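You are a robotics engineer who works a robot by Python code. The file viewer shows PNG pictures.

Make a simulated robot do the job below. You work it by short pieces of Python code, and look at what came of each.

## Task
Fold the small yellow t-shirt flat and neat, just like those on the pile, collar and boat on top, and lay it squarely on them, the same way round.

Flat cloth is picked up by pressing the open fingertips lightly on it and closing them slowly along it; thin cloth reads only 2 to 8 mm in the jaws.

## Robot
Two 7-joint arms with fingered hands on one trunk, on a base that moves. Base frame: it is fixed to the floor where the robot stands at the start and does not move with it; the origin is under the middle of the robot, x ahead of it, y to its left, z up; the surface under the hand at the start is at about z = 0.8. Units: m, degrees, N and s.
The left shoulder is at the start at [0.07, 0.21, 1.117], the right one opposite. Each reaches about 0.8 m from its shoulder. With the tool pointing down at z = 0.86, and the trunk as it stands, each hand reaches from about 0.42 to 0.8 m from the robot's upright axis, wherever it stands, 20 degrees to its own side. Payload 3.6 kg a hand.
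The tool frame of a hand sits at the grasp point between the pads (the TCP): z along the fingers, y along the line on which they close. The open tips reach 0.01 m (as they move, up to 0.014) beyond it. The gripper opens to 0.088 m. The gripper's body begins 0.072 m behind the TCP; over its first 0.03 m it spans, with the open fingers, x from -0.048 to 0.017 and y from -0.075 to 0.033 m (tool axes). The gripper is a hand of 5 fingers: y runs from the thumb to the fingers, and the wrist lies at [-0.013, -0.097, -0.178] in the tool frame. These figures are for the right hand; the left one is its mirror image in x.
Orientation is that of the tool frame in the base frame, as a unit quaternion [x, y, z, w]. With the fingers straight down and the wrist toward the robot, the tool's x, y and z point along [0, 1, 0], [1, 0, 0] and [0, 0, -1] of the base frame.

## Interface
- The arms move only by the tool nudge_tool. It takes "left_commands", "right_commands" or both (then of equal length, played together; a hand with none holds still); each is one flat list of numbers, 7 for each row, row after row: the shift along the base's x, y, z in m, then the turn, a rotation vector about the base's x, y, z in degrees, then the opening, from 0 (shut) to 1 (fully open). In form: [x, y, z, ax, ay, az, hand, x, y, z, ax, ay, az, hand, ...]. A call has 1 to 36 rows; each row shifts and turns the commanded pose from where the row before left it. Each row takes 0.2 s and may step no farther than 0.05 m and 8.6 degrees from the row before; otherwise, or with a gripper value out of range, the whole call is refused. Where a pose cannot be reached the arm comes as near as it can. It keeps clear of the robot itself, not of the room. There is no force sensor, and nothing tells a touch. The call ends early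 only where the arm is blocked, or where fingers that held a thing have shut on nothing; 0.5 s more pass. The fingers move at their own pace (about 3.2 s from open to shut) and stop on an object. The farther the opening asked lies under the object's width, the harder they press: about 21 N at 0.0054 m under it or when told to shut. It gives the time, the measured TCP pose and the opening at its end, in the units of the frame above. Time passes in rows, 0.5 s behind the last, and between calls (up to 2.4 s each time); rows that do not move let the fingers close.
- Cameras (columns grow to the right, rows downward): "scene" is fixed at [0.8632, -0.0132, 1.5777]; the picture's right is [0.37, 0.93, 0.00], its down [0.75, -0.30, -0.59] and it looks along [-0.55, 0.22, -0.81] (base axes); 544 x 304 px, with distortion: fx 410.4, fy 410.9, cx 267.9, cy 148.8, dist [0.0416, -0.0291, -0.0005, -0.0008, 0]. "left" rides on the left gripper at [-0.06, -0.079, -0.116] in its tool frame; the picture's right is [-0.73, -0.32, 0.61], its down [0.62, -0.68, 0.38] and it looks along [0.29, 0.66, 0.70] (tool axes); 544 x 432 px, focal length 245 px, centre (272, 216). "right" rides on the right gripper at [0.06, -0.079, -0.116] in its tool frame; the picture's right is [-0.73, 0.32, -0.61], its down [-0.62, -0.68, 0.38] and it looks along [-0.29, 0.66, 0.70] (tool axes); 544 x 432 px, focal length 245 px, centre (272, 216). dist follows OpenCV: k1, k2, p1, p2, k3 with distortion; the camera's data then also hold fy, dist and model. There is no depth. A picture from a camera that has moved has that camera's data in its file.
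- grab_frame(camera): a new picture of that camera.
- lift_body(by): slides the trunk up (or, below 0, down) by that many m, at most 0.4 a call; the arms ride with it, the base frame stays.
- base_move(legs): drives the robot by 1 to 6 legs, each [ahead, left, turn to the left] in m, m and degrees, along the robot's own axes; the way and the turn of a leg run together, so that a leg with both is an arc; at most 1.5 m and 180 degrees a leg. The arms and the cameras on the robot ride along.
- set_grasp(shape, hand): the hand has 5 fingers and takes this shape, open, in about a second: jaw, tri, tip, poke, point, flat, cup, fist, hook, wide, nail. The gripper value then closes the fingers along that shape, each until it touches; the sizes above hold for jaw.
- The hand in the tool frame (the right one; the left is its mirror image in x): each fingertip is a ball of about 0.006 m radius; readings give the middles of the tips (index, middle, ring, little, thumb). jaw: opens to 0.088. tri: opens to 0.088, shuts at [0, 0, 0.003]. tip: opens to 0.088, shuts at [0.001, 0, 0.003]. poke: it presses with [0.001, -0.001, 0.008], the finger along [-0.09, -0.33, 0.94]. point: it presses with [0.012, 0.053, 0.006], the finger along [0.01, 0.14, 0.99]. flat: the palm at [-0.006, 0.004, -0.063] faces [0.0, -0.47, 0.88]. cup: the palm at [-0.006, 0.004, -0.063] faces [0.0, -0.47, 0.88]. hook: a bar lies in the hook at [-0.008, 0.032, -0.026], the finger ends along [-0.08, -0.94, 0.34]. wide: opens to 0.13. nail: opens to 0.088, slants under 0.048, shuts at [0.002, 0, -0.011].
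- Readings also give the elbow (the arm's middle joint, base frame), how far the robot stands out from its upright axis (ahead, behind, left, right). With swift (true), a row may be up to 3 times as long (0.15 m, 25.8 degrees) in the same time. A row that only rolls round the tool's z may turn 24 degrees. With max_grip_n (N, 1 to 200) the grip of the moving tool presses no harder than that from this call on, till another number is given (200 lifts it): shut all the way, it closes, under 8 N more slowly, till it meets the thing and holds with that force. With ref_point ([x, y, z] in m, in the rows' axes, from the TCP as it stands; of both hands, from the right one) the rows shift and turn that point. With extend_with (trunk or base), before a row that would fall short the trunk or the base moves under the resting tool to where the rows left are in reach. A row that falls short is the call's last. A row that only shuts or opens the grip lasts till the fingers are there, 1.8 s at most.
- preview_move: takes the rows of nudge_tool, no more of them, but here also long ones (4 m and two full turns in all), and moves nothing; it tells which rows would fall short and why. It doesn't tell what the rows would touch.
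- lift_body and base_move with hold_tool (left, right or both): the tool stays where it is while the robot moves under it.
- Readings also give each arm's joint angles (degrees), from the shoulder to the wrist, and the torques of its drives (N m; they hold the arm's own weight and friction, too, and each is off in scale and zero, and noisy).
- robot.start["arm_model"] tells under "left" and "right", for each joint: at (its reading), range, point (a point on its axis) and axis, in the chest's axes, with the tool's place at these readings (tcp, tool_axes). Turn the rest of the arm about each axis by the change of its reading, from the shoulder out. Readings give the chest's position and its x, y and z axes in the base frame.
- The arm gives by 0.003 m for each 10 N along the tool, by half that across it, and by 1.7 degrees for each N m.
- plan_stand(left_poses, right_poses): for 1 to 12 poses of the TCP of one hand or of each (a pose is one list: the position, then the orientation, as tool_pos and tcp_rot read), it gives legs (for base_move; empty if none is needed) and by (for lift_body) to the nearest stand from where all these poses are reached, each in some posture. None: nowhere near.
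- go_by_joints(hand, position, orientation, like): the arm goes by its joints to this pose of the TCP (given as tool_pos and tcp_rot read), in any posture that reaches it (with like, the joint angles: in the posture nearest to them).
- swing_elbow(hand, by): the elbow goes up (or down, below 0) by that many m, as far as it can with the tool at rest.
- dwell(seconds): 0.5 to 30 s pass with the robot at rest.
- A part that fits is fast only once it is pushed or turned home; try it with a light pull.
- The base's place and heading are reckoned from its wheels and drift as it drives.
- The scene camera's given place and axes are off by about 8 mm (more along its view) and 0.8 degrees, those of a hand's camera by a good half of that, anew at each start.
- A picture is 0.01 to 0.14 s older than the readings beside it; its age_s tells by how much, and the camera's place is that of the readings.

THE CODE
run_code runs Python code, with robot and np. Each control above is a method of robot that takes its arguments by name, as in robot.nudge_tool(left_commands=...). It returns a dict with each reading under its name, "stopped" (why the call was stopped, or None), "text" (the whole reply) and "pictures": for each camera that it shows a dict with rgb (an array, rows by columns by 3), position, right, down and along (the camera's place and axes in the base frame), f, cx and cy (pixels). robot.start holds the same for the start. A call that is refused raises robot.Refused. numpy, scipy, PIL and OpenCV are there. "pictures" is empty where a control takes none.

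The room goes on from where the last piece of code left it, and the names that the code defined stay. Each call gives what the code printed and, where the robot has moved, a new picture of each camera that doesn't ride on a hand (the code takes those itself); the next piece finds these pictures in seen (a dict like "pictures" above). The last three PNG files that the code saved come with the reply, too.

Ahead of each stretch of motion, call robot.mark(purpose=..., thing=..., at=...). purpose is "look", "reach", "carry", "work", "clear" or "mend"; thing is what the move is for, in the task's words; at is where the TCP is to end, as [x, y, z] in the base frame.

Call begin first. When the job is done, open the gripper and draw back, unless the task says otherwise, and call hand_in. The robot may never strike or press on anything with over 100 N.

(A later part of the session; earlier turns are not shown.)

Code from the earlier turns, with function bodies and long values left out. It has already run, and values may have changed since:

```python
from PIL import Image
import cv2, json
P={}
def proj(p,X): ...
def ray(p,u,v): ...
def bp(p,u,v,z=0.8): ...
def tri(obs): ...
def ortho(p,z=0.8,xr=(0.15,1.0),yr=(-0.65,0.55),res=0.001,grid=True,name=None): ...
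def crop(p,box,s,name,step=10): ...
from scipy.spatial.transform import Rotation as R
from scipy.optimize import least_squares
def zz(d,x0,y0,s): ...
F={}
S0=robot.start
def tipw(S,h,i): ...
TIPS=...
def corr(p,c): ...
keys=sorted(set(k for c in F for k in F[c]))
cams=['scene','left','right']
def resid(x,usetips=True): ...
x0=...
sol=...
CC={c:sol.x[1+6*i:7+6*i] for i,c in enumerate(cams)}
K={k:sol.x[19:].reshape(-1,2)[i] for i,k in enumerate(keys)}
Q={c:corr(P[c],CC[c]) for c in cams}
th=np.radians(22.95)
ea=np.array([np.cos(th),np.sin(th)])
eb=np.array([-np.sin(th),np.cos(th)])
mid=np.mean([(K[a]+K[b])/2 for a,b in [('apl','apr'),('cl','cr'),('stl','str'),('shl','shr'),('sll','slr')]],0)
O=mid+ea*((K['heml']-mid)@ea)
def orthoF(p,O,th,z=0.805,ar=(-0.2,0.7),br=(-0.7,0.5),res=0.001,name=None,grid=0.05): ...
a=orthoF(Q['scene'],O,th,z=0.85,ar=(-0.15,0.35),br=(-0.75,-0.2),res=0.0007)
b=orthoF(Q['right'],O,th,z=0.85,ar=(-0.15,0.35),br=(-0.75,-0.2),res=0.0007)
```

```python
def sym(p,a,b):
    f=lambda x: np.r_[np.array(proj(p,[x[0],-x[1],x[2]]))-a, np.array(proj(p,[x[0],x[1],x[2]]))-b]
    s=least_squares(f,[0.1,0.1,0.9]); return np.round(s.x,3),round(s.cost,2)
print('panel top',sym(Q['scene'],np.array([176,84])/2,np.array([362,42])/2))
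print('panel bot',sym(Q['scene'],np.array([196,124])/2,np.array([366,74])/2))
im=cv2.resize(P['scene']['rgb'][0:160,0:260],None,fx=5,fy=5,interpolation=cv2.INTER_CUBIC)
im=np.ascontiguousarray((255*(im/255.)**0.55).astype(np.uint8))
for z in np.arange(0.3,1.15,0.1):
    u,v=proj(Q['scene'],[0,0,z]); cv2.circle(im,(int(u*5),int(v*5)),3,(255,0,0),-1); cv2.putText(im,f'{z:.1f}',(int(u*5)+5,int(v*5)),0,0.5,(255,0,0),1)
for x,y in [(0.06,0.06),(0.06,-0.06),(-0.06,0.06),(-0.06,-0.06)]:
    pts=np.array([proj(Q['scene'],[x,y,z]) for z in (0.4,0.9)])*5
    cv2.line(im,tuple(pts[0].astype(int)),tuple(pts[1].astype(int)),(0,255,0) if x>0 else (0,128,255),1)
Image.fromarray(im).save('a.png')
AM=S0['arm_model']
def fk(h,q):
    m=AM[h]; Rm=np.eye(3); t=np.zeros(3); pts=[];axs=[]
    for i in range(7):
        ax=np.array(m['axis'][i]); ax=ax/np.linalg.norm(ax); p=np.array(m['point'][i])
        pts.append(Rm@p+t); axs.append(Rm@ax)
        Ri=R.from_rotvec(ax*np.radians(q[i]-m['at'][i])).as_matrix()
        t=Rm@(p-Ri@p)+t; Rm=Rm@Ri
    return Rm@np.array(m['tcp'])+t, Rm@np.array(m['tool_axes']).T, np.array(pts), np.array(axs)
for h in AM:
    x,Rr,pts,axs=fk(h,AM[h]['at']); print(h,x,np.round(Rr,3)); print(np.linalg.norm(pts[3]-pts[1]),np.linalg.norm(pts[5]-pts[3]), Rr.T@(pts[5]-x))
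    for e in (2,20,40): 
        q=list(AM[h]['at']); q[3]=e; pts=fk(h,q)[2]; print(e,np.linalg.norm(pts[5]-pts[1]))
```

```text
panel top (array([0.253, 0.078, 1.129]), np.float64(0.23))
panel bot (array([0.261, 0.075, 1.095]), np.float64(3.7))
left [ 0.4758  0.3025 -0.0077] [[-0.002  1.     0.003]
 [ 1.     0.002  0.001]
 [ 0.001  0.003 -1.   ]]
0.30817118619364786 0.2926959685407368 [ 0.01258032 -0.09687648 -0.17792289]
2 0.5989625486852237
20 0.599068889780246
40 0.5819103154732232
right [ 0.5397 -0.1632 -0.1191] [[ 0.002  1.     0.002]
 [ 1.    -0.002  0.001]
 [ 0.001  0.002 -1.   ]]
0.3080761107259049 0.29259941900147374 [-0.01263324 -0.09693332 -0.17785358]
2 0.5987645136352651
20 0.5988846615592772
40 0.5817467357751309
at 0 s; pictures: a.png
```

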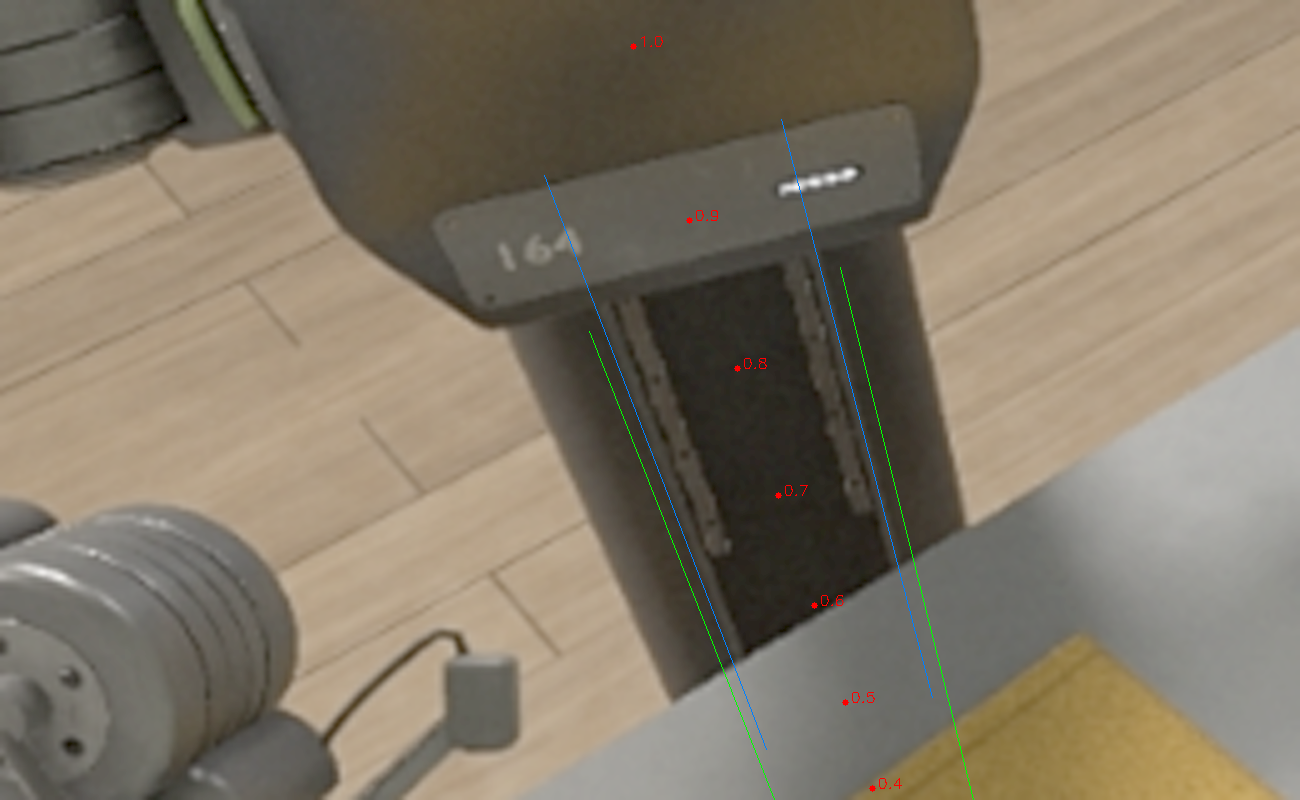

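```python
def W(a,b,z): return np.array([*(O+a*ea+b*eb),z])
def toS(X): X=np.asarray(X); return np.array([(X[:2]-O)@ea,(X[:2]-O)@eb,X[2]])
R0=np.array([[0,1,0],[1,0,0],[0,0,-1.]])
EA=np.r_[ea,0]; EB=np.r_[eb,0]; EZ=np.array([0,0,1.])
def ori(yaw,ta=0,tb=0):
    # yaw in shirt frame; then tilt about the shirt's a axis and b axis
    return R.from_rotvec(EB*np.radians(tb)).as_matrix()@R.from_rotvec(EA*np.radians(ta)).as_matrix()@R.from_rotvec(EZ*(th+np.radians(yaw))).as_matrix()@R0
LIM={h:np.array(AM[h]['range']) for h in AM}
def rod(ax,a):
    x,y,z=ax; Kx=np.array([[0,-z,y],[z,0,-x],[-y,x,0]]); return np.eye(3)+np.sin(a)*Kx+(1-np.cos(a))*Kx@Kx
PRE={h:([np.array(a)/np.linalg.norm(a) for a in AM[h]['axis']],np.array(AM[h]['point']),np.array(AM[h]['at']),np.array(AM[h]['tcp']),np.array(AM[h]['tool_axes']).T) for h in AM}
def fk(h,q):
    axl,pl,at,tcp,ta=PRE[h]; Rm=np.eye(3); t=np.zeros(3); pts=[];axs=[]
    for i in range(7):
        p=pl[i]; pts.append(Rm@p+t); axs.append(Rm@axl[i])
        Ri=rod(axl[i],np.radians(q[i]-at[i])); t=Rm@(p-Ri@p)+t; Rm=Rm@Ri
    return Rm@tcp+t, Rm@ta, np.array(pts), np.array(axs)
def ik(h,X,Rt,q0,it=60):
    q=np.array(q0,float); lo,hi=LIM[h].T
    for k in range(it):
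        x,Rr,pts,axs=fk(h,q); M=Rt@Rr.T
        e=np.r_[X-x,0.2*R.from_matrix(M).as_rotvec()]
        J=np.vstack([np.cross(axs,x-pts).T,0.2*axs.T])
        Jp=J.T@np.linalg.inv(J@J.T+2e-4*np.eye(6))
        g=np.exp(-(q-lo)/10)-np.exp(-(hi-q)/10); g[3]*=0.3
        dq=np.degrees(Jp@e)+(np.eye(7)-Jp@J)@g*(8 if k<it-10 else 0)
        dq*=min(1,15/np.abs(dq).max()); q=np.clip(q+dq,lo,hi)
    x,Rr,pts,axs=fk(h,q); err=np.linalg.norm(X-x)+0.2*np.linalg.norm(R.from_matrix(Rt@Rr.T).as_rotvec())
    return q,err,np.minimum(q-lo,hi-q),pts
def inchest(stand,X,Rt):
    a,b,hd,zc=stand; c=W(a,b,zc); Rz=R.from_rotvec(EZ*(th+np.radians(hd))).as_matrix()
    return Rz.T@(X-c),Rz.T@Rt
def evalpath(stand,h,poses,verbose=False,it=40):
    q=AM[h]['at']; out=[]
    for (a,b,z,yaw,ta,tb) in poses:
        X,Rt=inchest(stand,W(a,b,z),ori(yaw,ta,tb)); q,err,mg,pts=ik(h,X,Rt,q,it)
        mg2=mg.copy(); mg2[3]=min(q[3]-15,144-q[3])
        out.append((round(err*1000),round(mg2.min()),int(mg2.argmin())+1))
        if verbose: print(h,(a,b,z,yaw),np.round(q),round(err,4),np.round(pts[3],2))
    return out
Lp=[(0.45,0.097,0.81,-90,0,0),(0.45,-0.08,1.01,-90,0,0),(0.45,-0.097,0.81,-90,0,0),(0.45,0.08,1.01,-90,0,0),(0.25,0.08,0.81,0,0,0),(0.25,0.08,1.1,0,0,0),(0.125,-0.47,1.12,-90,0,0),(0.125,-0.24,0.88,-90,0,0)]
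Rp=[(0.025,0.097,0.81,90,0,0),(0.025,-0.08,1.01,90,0,0),(0.025,-0.097,0.81,90,0,0),(0.025,0.08,1.01,90,0,0),(0.25,-0.08,0.81,0,0,0),(0.25,-0.08,1.1,0,0,0),(-0.04,-0.47,1.12,-90,0,0),(-0.04,-0.24,0.88,-90,0,0)]
import time; t0=time.time()
for st in [(-0.266,0.169,-23,1.117),(-0.25,0.0,-23,1.117),(-0.25,0.0,-45,1.117),(-0.25,-0.1,-45,1.117),(-0.25,-0.1,-23,1.117),(-0.25,-0.1,0,1.117),(-0.25,0.1,-45,1.117)]:
    print(st); print('  L',evalpath(st,'left',Lp)); print('  R',evalpath(st,'right',Rp))
print(time.time()-t0)
```

```text
(-0.266, 0.169, -23, 1.117)
  L [(312, 0, 1), (404, 0, 1), (499, 0, 1), (198, 0, 1), (413, 0, 1), (835, 0, 2), (1158, 0, 1), (673, 0, 1)]
  R [(0, 25, 4), (0, 16, 6), (0, 31, 4), (0, 20, 4), (0, 29, 3), (0, 23, 6), (156, 0, 3), (54, 0, 3)]
(-0.25, 0.0, -23, 1.117)
  L [(222, 0, 1), (141, 0, 1), (303, 0, 1), (6, 0, 1), (162, 0, 2), (0, 10, 2), (495, 0, 2), (179, 0, 1)]
  R [(0, 14, 2), (0, 17, 4), (0, 21, 4), (0, 23, 2), (0, 24, 2), (0, 20, 6), (152, 0, 1), (28, 0, 2)]
(-0.25, 0.0, -45, 1.117)
  L [(0, 12, 6), (0, 4, 6), (0, 28, 6), (26, 0, 6), (0, 1, 4), (0, 5, 4), (242, 0, 2), (0, 7, 2)]
  R [(6, 0, 2), (0, 20, 6), (0, 29, 2), (0, 3, 2), (5, 0, 2), (0, 1, 2), (0, 4, 6), (0, 1, 7)]
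(-0.25, -0.1, -45, 1.117)
  L [(0, 6, 6), (0, 13, 6), (35, 0, 1), (113, 0, 6), (0, 4, 4), (248, 0, 1), (58, 0, 2), (0, 1, 4)]
  R [(167, 0, 2), (0, 12, 2), (0, 14, 2), (154, 0, 2), (471, 0, 2), (163, 0, 2), (0, 4, 6), (32, 0, 2)]
(-0.25, -0.1, -23, 1.117)
  L [(226, 0, 1), (25, 0, 1), (244, 0, 1), (19, 0, 6), (55, 0, 2), (0, 14, 4), (333, 0, 2), (5, 0, 2)]
  R [(0, 1, 2), (0, 23, 4), (0, 26, 4), (0, 4, 2), (0, 9, 2), (0, 11, 2), (95, 0, 1), (44, 0, 2)]
(-0.25, -0.1, 0, 1.117)
  L [(403, 0, 1), (376, 0, 1), (465, 0, 1), (285, 0, 1), (104, 0, 2), (0, 6, 2), (548, 0, 2), (262, 0, 1)]
  R [(0, 18, 2), (0, 6, 4), (0, 9, 4), (0, 26, 2), (0, 16, 6), (0, 17, 6), (533, 0, 1), (93, 0, 2)]
(-0.25, 0.1, -45, 1.117)
  L [(40, 0, 1), (0, 5, 1), (201, 0, 1), (0, 16, 6), (57, 0, 6), (271, 0, 6), (39, -13, 4), (1324, -13, 4)]
  R [(0, 13, 2), (0, 18, 6), (0, 31, 6), (0, 19, 2), (0, 3, 2), (0, 12, 2), (0, 4, 6), (0, 10, 3)]
0.9215202331542969
at 0 s; pictures: none, as the robot has not moved
```

```python
def rodv(ax,a):
    ax=np.asarray(ax); x,y,z=ax; Kx=np.array([[0,-z,y],[z,0,-x],[-y,x,0]])
    return np.eye(3)+np.sin(a)[:,None,None]*Kx+(1-np.cos(a))[:,None,None]*(Kx@Kx)
def ang_about(w,u,v):
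    u=u-(u@w)[...,None]*w; v=v-(v@w)[...,None]*w
    return np.arctan2(np.cross(u,v)@w,(u*v).sum(-1))
def dec3(w1,w2,w3,M):
    # M = R1 R2 R3
    c=(M@w3)@w1; A=w1@w3-(w1@w2)*(w2@w3); B=w1@np.cross(w2,w3); C=c-(w1@w2)*(w2@w3)
    ph=np.arctan2(B,A); d=np.arccos(np.clip(C/np.hypot(A,B),-1,1)); out=[]
    for t2 in (ph+d,ph-d):
        R2=rodv(w2,t2); t1=ang_about(w1,R2@w3,M@w3); R1=rodv(w1,t1)
        R3=np.transpose(R1@R2,(0,2,1))@M; e=np.cross(w3,w2); e/=np.linalg.norm(e)
        t3=ang_about(w3,np.tile(e,(len(M),1)),R3@e); out.append(np.degrees(np.stack([t1,t2,t3],1)))
    return out
SW=np.radians(np.arange(0,360,3.))
ET={}
for h in AM:
    axl,pl,at,tcp,ta=PRE[h]; qs=np.arange(11,144.1,0.5)
    Wp=(rodv(axl[3],np.radians(qs-at[3]))@(pl[5]-pl[3]))+pl[3]-pl[1]; ET[h]=(qs,np.linalg.norm(Wp,axis=1))
def wrapto(q,lo,hi): m=(lo+hi)/2; return (q-m+180)%360-180+m
def aik(h,X,Rt):
    axl,pl,at,tcp,ta=PRE[h]; lo,hi=LIM[h].T
    Rall=Rt@ta.T; w=X+Rall@(pl[5]-tcp)-pl[1]; d=np.linalg.norm(w); qs,ds=ET[h]
    if d>ds[0] or d<ds[-1]: return None
    q4=np.interp(-d,-ds,qs); R4=rod(axl[3],np.radians(q4-at[3])); w0=R4@(pl[5]-pl[3])+pl[3]-pl[1]
    u=w/d; u0=w0/np.linalg.norm(w0); ax=np.cross(u0,u); Ra=rod(ax/np.linalg.norm(ax),np.arctan2(np.linalg.norm(ax),u0@u))
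    Ms=rodv(u,SW)@Ra; Mw=np.transpose(Ms@R4,(0,2,1))@Rall
    el=Ms@(pl[3]-pl[1])+pl[1]; Qs=[];Es=[]
    for s in dec3(axl[0],axl[1],axl[2],Ms):
        for t in dec3(axl[4],axl[5],axl[6],Mw):
            q=np.hstack([s+at[:3],np.full((len(s),1),q4),t+at[4:]]); Qs.append(wrapto(q,lo,hi)); Es.append(el)
    q=np.vstack(Qs); mg=np.minimum(q-lo,hi-q); mg[:,3]=min(q4-11,144-q4)
    return q,mg,np.vstack(Es)
def best(stand,h,pose,full=False):
    a,b,z,yaw,ta,tb=pose
    r=aik(h,*inchest(stand,W(a,b,z),ori(yaw,ta,tb)))
    if r is None: return (-99,0) if not full else None
    q,mg,el=r; m=mg.min(1); ok=(q[:,4]>-20)  # the wrist branch the arms are in
    m=np.where(ok,m,-98); i=m.argmax()
    if full: return np.round(q[i]),round(m[i]),np.round(el[i],2)
    return (round(m[i]),int(mg[i].argmin())+1)
for st in [(-0.266,0.169,-23,1.117),(-0.25,0.0,-23,1.117),(-0.25,0.0,-45,1.117),(-0.25,-0.1,-45,1.117),(-0.25,-0.1,-23,1.117),(-0.25,0.1,-45,1.117),(-0.25,0.1,-60,1.117),(-0.25,0.1,-45,1.2),(-0.25,0.05,-45,1.2)]:
    print(st); print('  L',[best(st,'left',p) for p in Lp]); print('  R',[best(st,'right',p) for p in Rp])
st=(-0.25,0.05,-45,1.117)
for h,pp in (('left',Lp),('right',Rp)):
    for p in pp: print(h,p,best(st,h,p,True))
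```

```text
(-0.266, 0.169, -23, 1.117)
  L [(-99, 0), (-99, 0), (-99, 0), (-99, 0), (13, 3), (13, 6), (-99, 0), (14, 2)]
  R [(25, 4), (21, 5), (31, 4), (20, 4), (35, 6), (28, 6), (15, 3), (4, 4)]
(-0.25, 0.0, -23, 1.117)
  L [(18, 6), (10, 6), (-99, 0), (7, 6), (11, 6), (14, 6), (-99, 0), (36, 4)]
  R [(21, 2), (17, 4), (21, 4), (23, 2), (24, 6), (25, 6), (3, 2), (-99, 0)]
(-0.25, 0.0, -45, 1.117)
  L [(22, 6), (21, 2), (33, 6), (15, 6), (1, 4), (5, 4), (28, 6), (16, 4)]
  R [(2, 2), (28, 2), (30, 2), (3, 2), (1, 2), (1, 2), (5, 6), (3, 7)]
(-0.25, -0.1, -45, 1.117)
  L [(12, 6), (20, 6), (29, 6), (4, 6), (4, 4), (8, 4), (31, 6), (1, 4)]
  R [(-13, 2), (13, 2), (17, 2), (-14, 2), (-14, 2), (-15, 2), (5, 6), (-5, 2)]
(-0.25, -0.1, -23, 1.117)
  L [(6, 6), (10, 6), (22, 3), (-1, 6), (11, 4), (14, 4), (19, 2), (19, 4)]
  R [(3, 2), (23, 4), (26, 4), (4, 2), (11, 2), (12, 2), (-3, 2), (6, 7)]
(-0.25, 0.1, -45, 1.117)
  L [(29, 6), (20, 6), (33, 6), (22, 6), (6, 4), (9, 4), (-99, 0), (36, 4)]
  R [(18, 2), (29, 3), (33, 3), (19, 2), (14, 2), (13, 2), (5, 3), (10, 3)]
(-0.25, 0.1, -60, 1.117)
  L [(37, 6), (24, 2), (36, 6), (22, 6), (-99, 0), (3, 4), (24, 3), (22, 4)]
  R [(4, 2), (20, 2), (21, 2), (5, 2), (-8, 2), (-9, 2), (11, 6), (14, 6)]
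(-0.25, 0.1, -45, 1.2)
  L [(30, 6), (27, 6), (18, 4), (25, 1), (5, 6), (1, 4), (-99, 0), (40, 6)]
  R [(19, 2), (29, 6), (34, 3), (19, 2), (11, 2), (15, 2), (7, 3), (5, 7)]
(-0.25, 0.05, -45, 1.2)
  L [(29, 3), (26, 3), (31, 4), (27, 6), (9, 6), (-99, 0), (23, 2), (31, 4)]
  R [(12, 2), (33, 2), (34, 2), (10, 2), (6, 2), (9, 2), (6, 3), (-1, 7)]
left (0.45, 0.097, 0.81, -90, 0, 0) (array([  78.,   79., -102.,   66.,  138.,  -55.,  -80.]), 26, array([ 0.15,  0.51, -0.02]))
left (0.45, -0.08, 1.01, -90, 0, 0) (array([ 118.,   58., -125.,   64.,  136.,  -62.,  -52.]), 19, array([0.24, 0.46, 0.07]))
left (0.45, -0.097, 0.81, -90, 0, 0) (array([  81.,   55., -102.,   57.,  131.,  -48.,  -62.]), 33, array([ 0.26,  0.45, -0.04]))
left (0.45, 0.08, 1.01, -90, 0, 0) (array([-25., 128., -14.,  70.,  -0.,  62.,  92.]), 19, array([0.17, 0.46, 0.15]))
left (0.25, 0.08, 0.81, 0, 0, 0) (array([-21.,  99., -17., 142.,  26., -75., 119.]), 2, array([0.11, 0.51, 0.03]))
left (0.25, 0.08, 1.1, 0, 0, 0) (array([ 30., 132.,  -8., 138.,  96., -73.,  84.]), 6, array([-0.01,  0.44,  0.19]))
left (0.125, -0.47, 1.12, -90, 0, 0) (array([ 113.,   -6., -100.,   36.,  115.,  -64.,   -2.]), 17, array([0.35, 0.15, 0.11]))
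left (0.125, -0.24, 0.88, -90, 0, 0) (array([ 82.,  45., -92., 119.,  61., -54.,  36.]), 25, array([ 0.3 ,  0.41, -0.03]))
right (0.025, 0.097, 0.81, 90, 0, 0) (array([ 52., -13., -90.,  98.,  72., -71., -29.]), 10, array([ 0.3 , -0.11, -0.18]))
right (0.025, -0.08, 1.01, 90, 0, 0) (array([ 126.,    8., -112.,  109.,  -20.,   47.,  109.]), 31, array([ 0.32, -0.23,  0.17]))
right (0.025, -0.097, 0.81, 90, 0, 0) (array([  86.,   12., -110.,  104.,  113.,  -46.,  -57.]), 35, array([ 0.37, -0.25, -0.03]))
right (0.025, 0.08, 1.01, 90, 0, 0) (array([111., -12., -90., 103., 126., -48., -29.]), 11, array([ 0.34, -0.12,  0.11]))
right (0.25, -0.08, 0.81, 0, 0, 0) (array([ 67., -15., -89.,  70.,  41., -61.,  47.]), 8, array([ 0.33, -0.1 , -0.11]))
right (0.25, -0.08, 1.1, 0, 0, 0) (array([117., -16., -90.,  66.,  92., -65.,  43.]), 7, array([ 0.32, -0.1 ,  0.13]))
right (-0.04, -0.47, 1.12, -90, 0, 0) (array([ 153.,   28., -142.,  103.,  103.,  -75.,   97.]), 5, array([ 0.21, -0.34,  0.24]))
right (-0.04, -0.24, 0.88, -90, 0, 0) (array([ 140.,  -15., -137.,  130.,   96.,  -54.,  166.]), 6, array([ 0.27, -0.11,  0.21]))
at 0 s; pictures: none, as the robot has not moved
```

```python
def avgframe(c,n=6):
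    fs=[robot.grab_frame(camera=c)['pictures'][c] for _ in range(n)]
    p=dict(fs[0]); p['rgb']=np.mean([f['rgb'].astype(np.float32) for f in fs],0).round().astype(np.uint8); return p
def enh(im):
    g=cv2.cvtColor(im,cv2.COLOR_RGB2LAB); L=g[...,0].astype(float); lo,hi=np.percentile(L,[1,99.5])
    g[...,0]=np.clip((L-lo)/(hi-lo)*230+15,0,255); return cv2.cvtColor(g,cv2.COLOR_LAB2RGB)
pr=avgframe('right'); pl_=avgframe('left')
Image.fromarray(enh(cv2.resize(pr['rgb'][0:110,0:160],None,fx=8,fy=8,interpolation=cv2.INTER_CUBIC))).save('a.png')
Image.fromarray(enh(cv2.resize(pr['rgb'][160:300,140:270],None,fx=8,fy=8,interpolation=cv2.INTER_CUBIC))).save('b.png')
Image.fromarray(enh(cv2.resize(pl_['rgb'][95:305,335:480],None,fx=6,fy=6,interpolation=cv2.INTER_CUBIC))).save('c.png')
print(robot.grab_frame(camera='scene').keys())
```

```text
dict_keys(['stopped', 'text', 'taken', 'pictures'])
at 0 s; pictures: a.png, b.png, c.png
```

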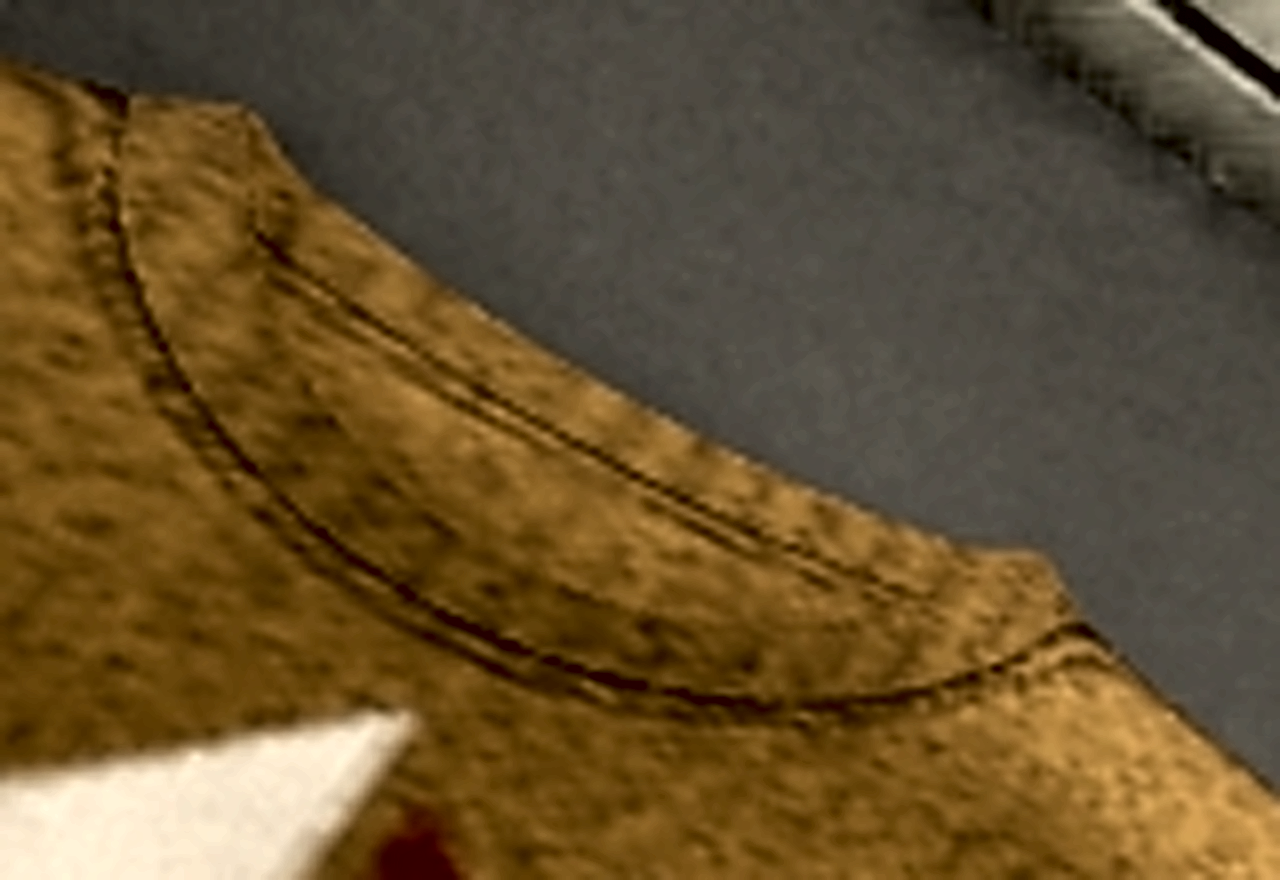

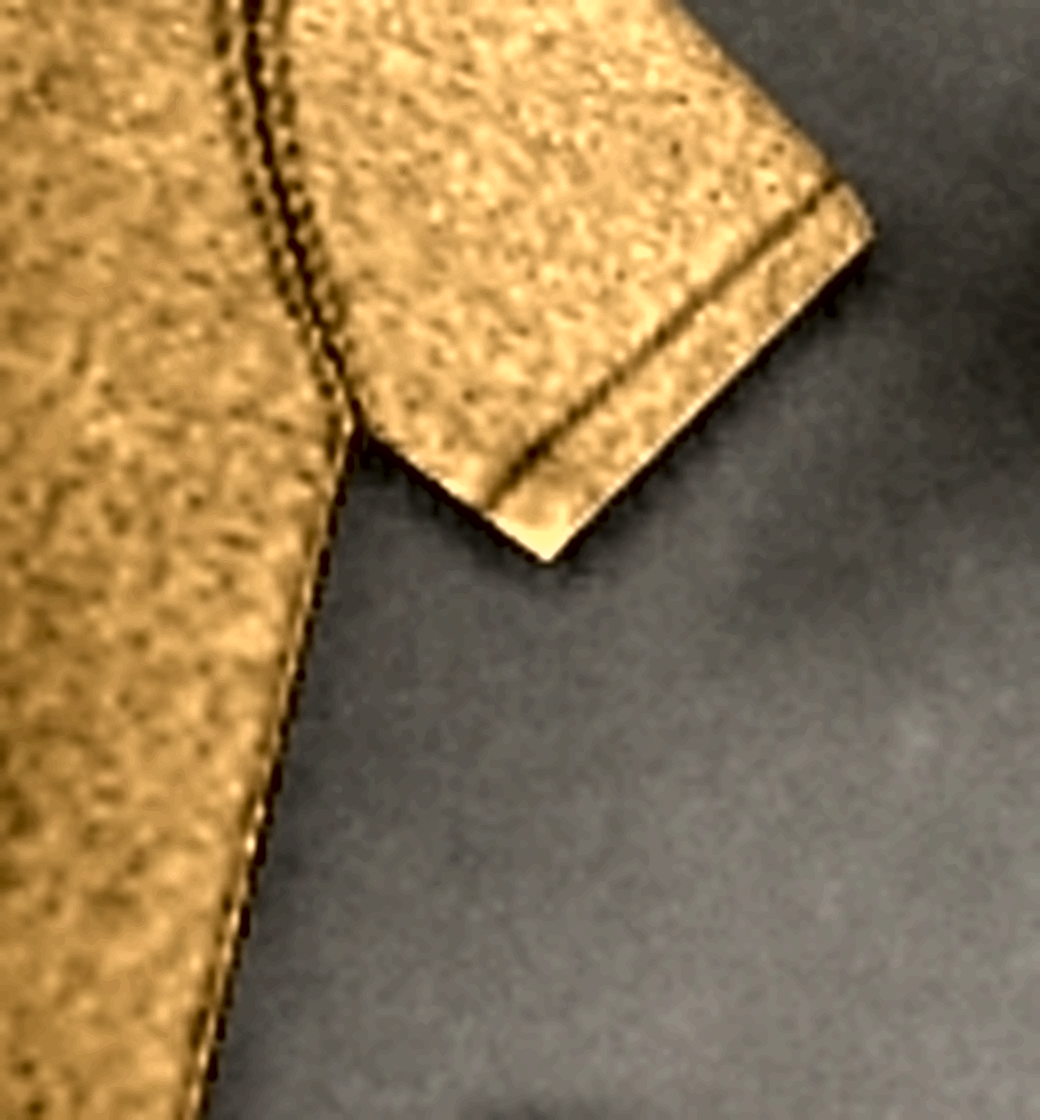

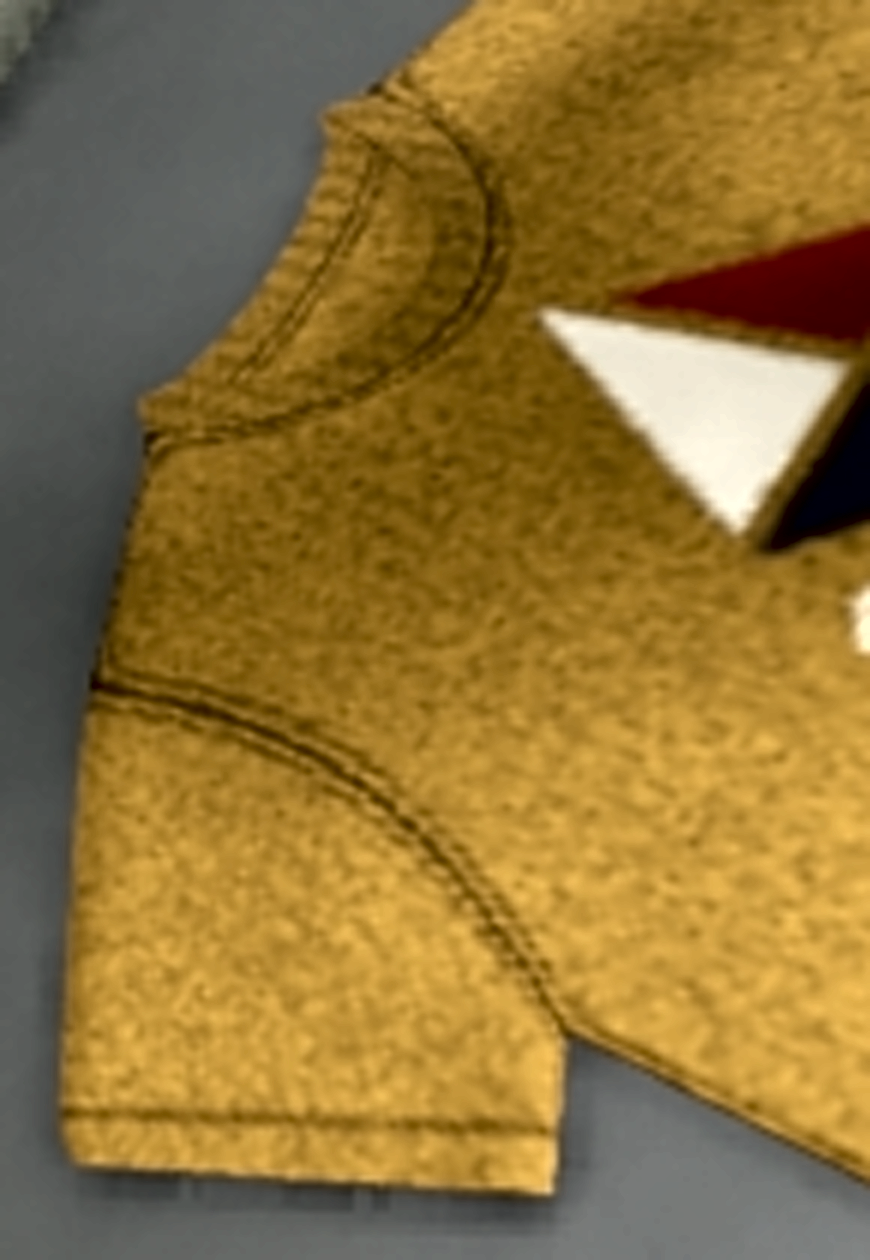

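```python
# ta>0: rotation about +a turns the downward fingers toward +b (hand top leans to -b)
Lp2=[(0.45,0.097,0.81,-90,0,0),(0.45,-0.09,1.02,-90,0,0),(0.45,0.11,0.82,-90,-20,0),(0.445,-0.075,0.81,-90,0,0),(0.445,0.10,1.01,-90,0,0),(0.445,-0.06,0.82,-90,20,0)]
Rp2=[(0.022,0.097,0.81,90,0,0),(0.022,-0.09,1.02,90,0,0),(0.022,0.11,0.82,90,-20,0),(0.022,-0.075,0.81,90,0,0),(0.022,0.10,1.01,90,0,0),(0.022,-0.06,0.82,90,20,0)]
for st in [(-0.26,0.09,-47,1.117),(-0.26,0.12,-47,1.117),(-0.26,0.12,-42,1.117),(-0.26,0.14,-47,1.117),(-0.266,0.169,-50,1.117),(-0.26,0.09,-40,1.117),(-0.26,0.06,-35,1.117)]:
    print(st); print('  L',[best(st,'left',p) for p in Lp2]); print('  R',[best(st,'right',p) for p in Rp2])
st=(-0.26,0.12,-47,1.117)
for h,pp in (('left',Lp2),('right',Rp2)):
    for p in pp: print(h,p,best(st,h,p,True))
```

```text
(-0.26, 0.09, -47, 1.117)
  L [(26, 6), (18, 6), (23, 6), (33, 6), (20, 6), (23, 3)]
  R [(14, 2), (27, 6), (0, 2), (33, 2), (12, 2), (29, 5)]
(-0.26, 0.12, -47, 1.117)
  L [(29, 6), (18, 3), (26, 6), (32, 6), (22, 6), (22, 3)]
  R [(18, 2), (24, 6), (5, 2), (33, 6), (17, 2), (25, 6)]
(-0.26, 0.12, -42, 1.117)
  L [(28, 6), (15, 6), (26, 6), (29, 4), (20, 6), (15, 4)]
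  R [(23, 2), (26, 6), (9, 2), (34, 6), (22, 2), (28, 5)]
(-0.26, 0.14, -47, 1.117)
  L [(30, 5), (17, 6), (28, 6), (32, 6), (22, 6), (21, 6)]
  R [(21, 6), (22, 6), (7, 2), (31, 6), (20, 2), (26, 3)]
(-0.266, 0.169, -50, 1.117)
  L [(30, 6), (16, 6), (30, 6), (28, 4), (23, 6), (9, 4)]
  R [(21, 2), (17, 6), (9, 2), (29, 5), (20, 2), (23, 6)]
(-0.26, 0.09, -40, 1.117)
  L [(26, 6), (15, 5), (22, 6), (29, 6), (18, 6), (20, 6)]
  R [(20, 2), (29, 6), (6, 6), (35, 6), (19, 2), (32, 6)]
(-0.26, 0.06, -35, 1.117)
  L [(23, 6), (13, 6), (17, 6), (27, 6), (15, 6), (17, 4)]
  R [(20, 2), (27, 3), (5, 2), (32, 4), (18, 2), (36, 4)]
left (0.45, 0.097, 0.81, -90, 0, 0) (array([ 76.,  74., -98.,  63., 134., -52., -74.]), 29, array([ 0.18,  0.5 , -0.03]))
left (0.45, -0.09, 1.02, -90, 0, 0) (array([ 115.,   45., -129.,   49.,  146.,  -63.,  -54.]), 18, array([0.29, 0.41, 0.08]))
left (0.45, 0.11, 0.82, -90, -20, 0) (array([  80.,   77., -114.,   59.,   -5.,   55.,   75.]), 26, array([ 0.16,  0.5 , -0.03]))
left (0.445, -0.075, 0.81, -90, 0, 0) (array([  80.,   50., -101.,   49.,  131.,  -49.,  -61.]), 32, array([ 0.28,  0.43, -0.04]))
left (0.445, 0.1, 1.01, -90, 0, 0) (array([-28., 124.,  -3.,  70., -10.,  59., 102.]), 22, array([0.17, 0.46, 0.14]))
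left (0.445, -0.06, 0.82, -90, 20, 0) (array([  92.,   38., -125.,   41.,  132.,  -59.,  -52.]), 22, array([ 0.32,  0.38, -0.01]))
right (0.022, 0.097, 0.81, 90, 0, 0) (array([ 64.,  -5., -94., 100.,  86., -62., -37.]), 18, array([ 0.34, -0.15, -0.13]))
right (0.022, -0.09, 1.02, 90, 0, 0) (array([ 129.,   11., -121.,  101.,  -11.,   57.,   93.]), 24, array([ 0.31, -0.24,  0.18]))
right (0.022, 0.11, 0.82, 90, -20, 0) (array([ 71., -18., -97.,  97.,  78., -76., -22.]), 5, array([ 0.33, -0.09, -0.1 ]))
right (0.022, -0.075, 0.81, 90, 0, 0) (array([  90.,   12., -114.,   98.,  124.,  -48.,  -71.]), 33, array([ 0.37, -0.25, -0.01]))
right (0.022, 0.1, 1.01, 90, 0, 0) (array([107.,  -6., -90., 104., 127., -53., -36.]), 17, array([ 0.36, -0.15,  0.09]))
right (0.022, -0.06, 0.82, 90, 20, 0) (array([  76.,   18., -103.,   92.,  137.,  -56.,  -87.]), 25, array([ 0.36, -0.28, -0.08]))
at 0 s; pictures: none, as the robot has not moved
```

```python
robot.mark(purpose='reach',thing='yellow t-shirt, left fold line at shoulder and hem',at=list(W(0.45,0.097,0.81)))
S=robot.base_move(legs=[[0.038,-0.040,-22.0]])
print(S['text'])
def snap(cs=('scene','left','right')):
    out={}
    for c in cs:
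        p=robot.grab_frame(camera=c)['pictures'][c]; out[c]=p
    return out
P1=snap(); S1=S
for c in ('left','right'): orthoF(corr(P1[c],CC[c]),O,th,name=f'o_{c}.png',ar=(-0.2,0.7),br=(-0.7,0.5))
```

```text
t: 2.0
left_tool_pos: [0.5892, 0.0499, 1.1066]
left_tcp_rot: [0.831, 0.557, -0.001, -0.001]
left_grip_width: 0.0878
left_shape: jaw
left_fingertips: [[-0.0046, 0.0489, 0.0022], [0.0088, 0.0498, 0.0033], [0.0227, 0.0501, 0.0001], [0.0361, 0.0479, -0.0157], [0.0003, -0.0501, 0.0008]]
left_joint angles: [-13.0, 120.2, 29.5, 115.2, 98.2, -60.4, 43.0]
left_joint torques: [7.9, 7.94, 5.05, -2.95, -0.25, 0.38, 0.02]
left_elbow: [0.329, 0.336, 1.274]
right_tool_pos: [0.4704, -0.4049, 0.9946]
right_tcp_rot: [0.831, 0.556, -0.001, -0.001]
right_grip_width: 0.0878
right_shape: jaw
right_fingertips: [[0.0059, 0.0491, 0.0019], [-0.0081, 0.0504, 0.003], [-0.0231, 0.0504, -0.0001], [-0.0363, 0.0478, -0.0153], [0.0007, -0.0498, 0.0008]]
right_joint angles: [114.0, 47.3, -108.9, 112.3, 69.7, -67.8, 70.7]
right_joint torques: [12.83, -1.26, 6.32, -1.45, -0.4, 0.24, 0.04]
right_elbow: [0.131, -0.54, 1.201]
trunk travel left (down, up): [-0.653, 0.287]
robot x, y, heading: [0.0289, -0.0471, -22.5]
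stands out: [0.61, 0.27, 0.55, 0.49]
chest position: [0.0314, -0.0477, 1.1166]
chest axes: [[0.9245, -0.3811, -0.0026], [0.3811, 0.9245, 0.0], [0.0025, -0.001, 1.0]]
at 2 s; pictures: scene, o_left.png, o_right.png
```

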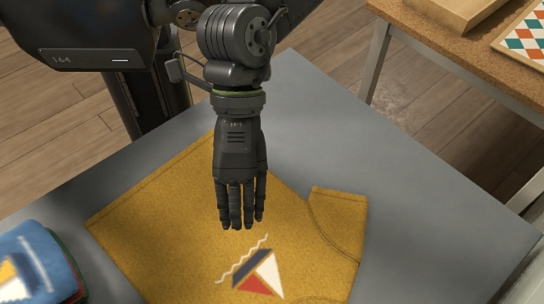

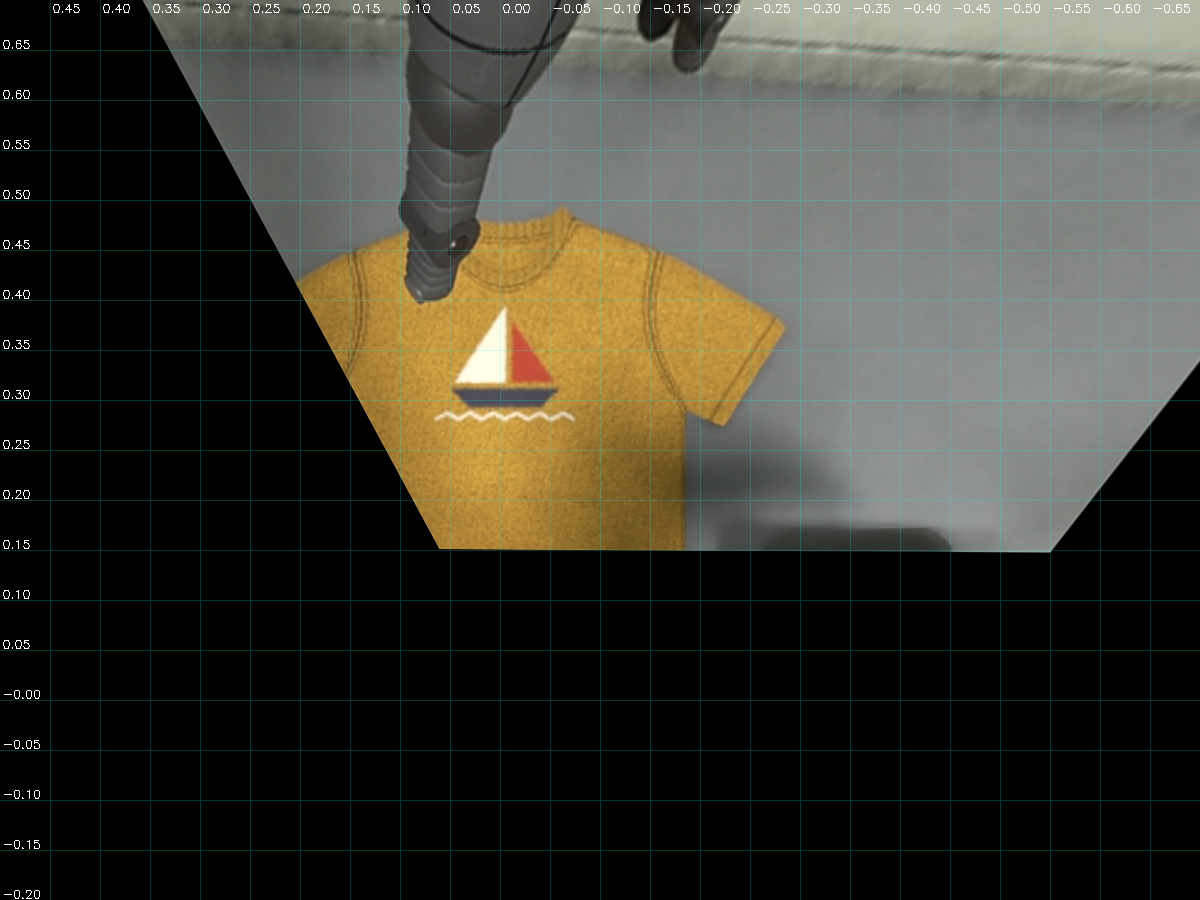

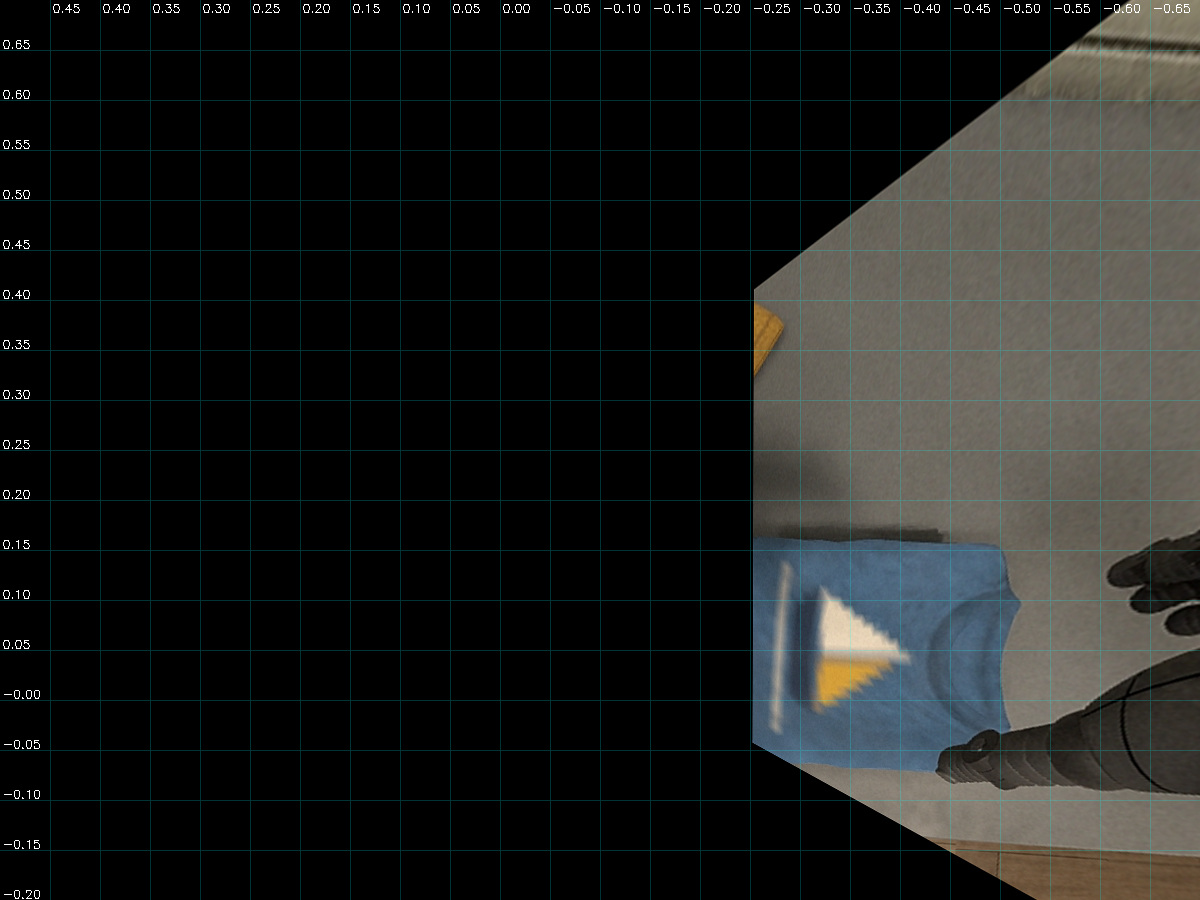

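```python
ims=[orthoF(corr(p,CC[c]),O,th,z=0.862,ar=(-0.1,0.2),br=(-0.52,-0.18),res=0.0005,grid=0.02) for p,c in ((P['right'],'right'),(P1['right'],'right'),(P1['scene'],'scene'))]
Image.fromarray(np.hstack(ims)).save('a.png')
crop(P1['scene'],(0,200,130,304),8,'b.png')
Image.fromarray(P1['right']['rgb']).resize((1088,864),Image.LANCZOS).save('c.png')
```

```text
at 2 s; pictures: b.png, c.png
```

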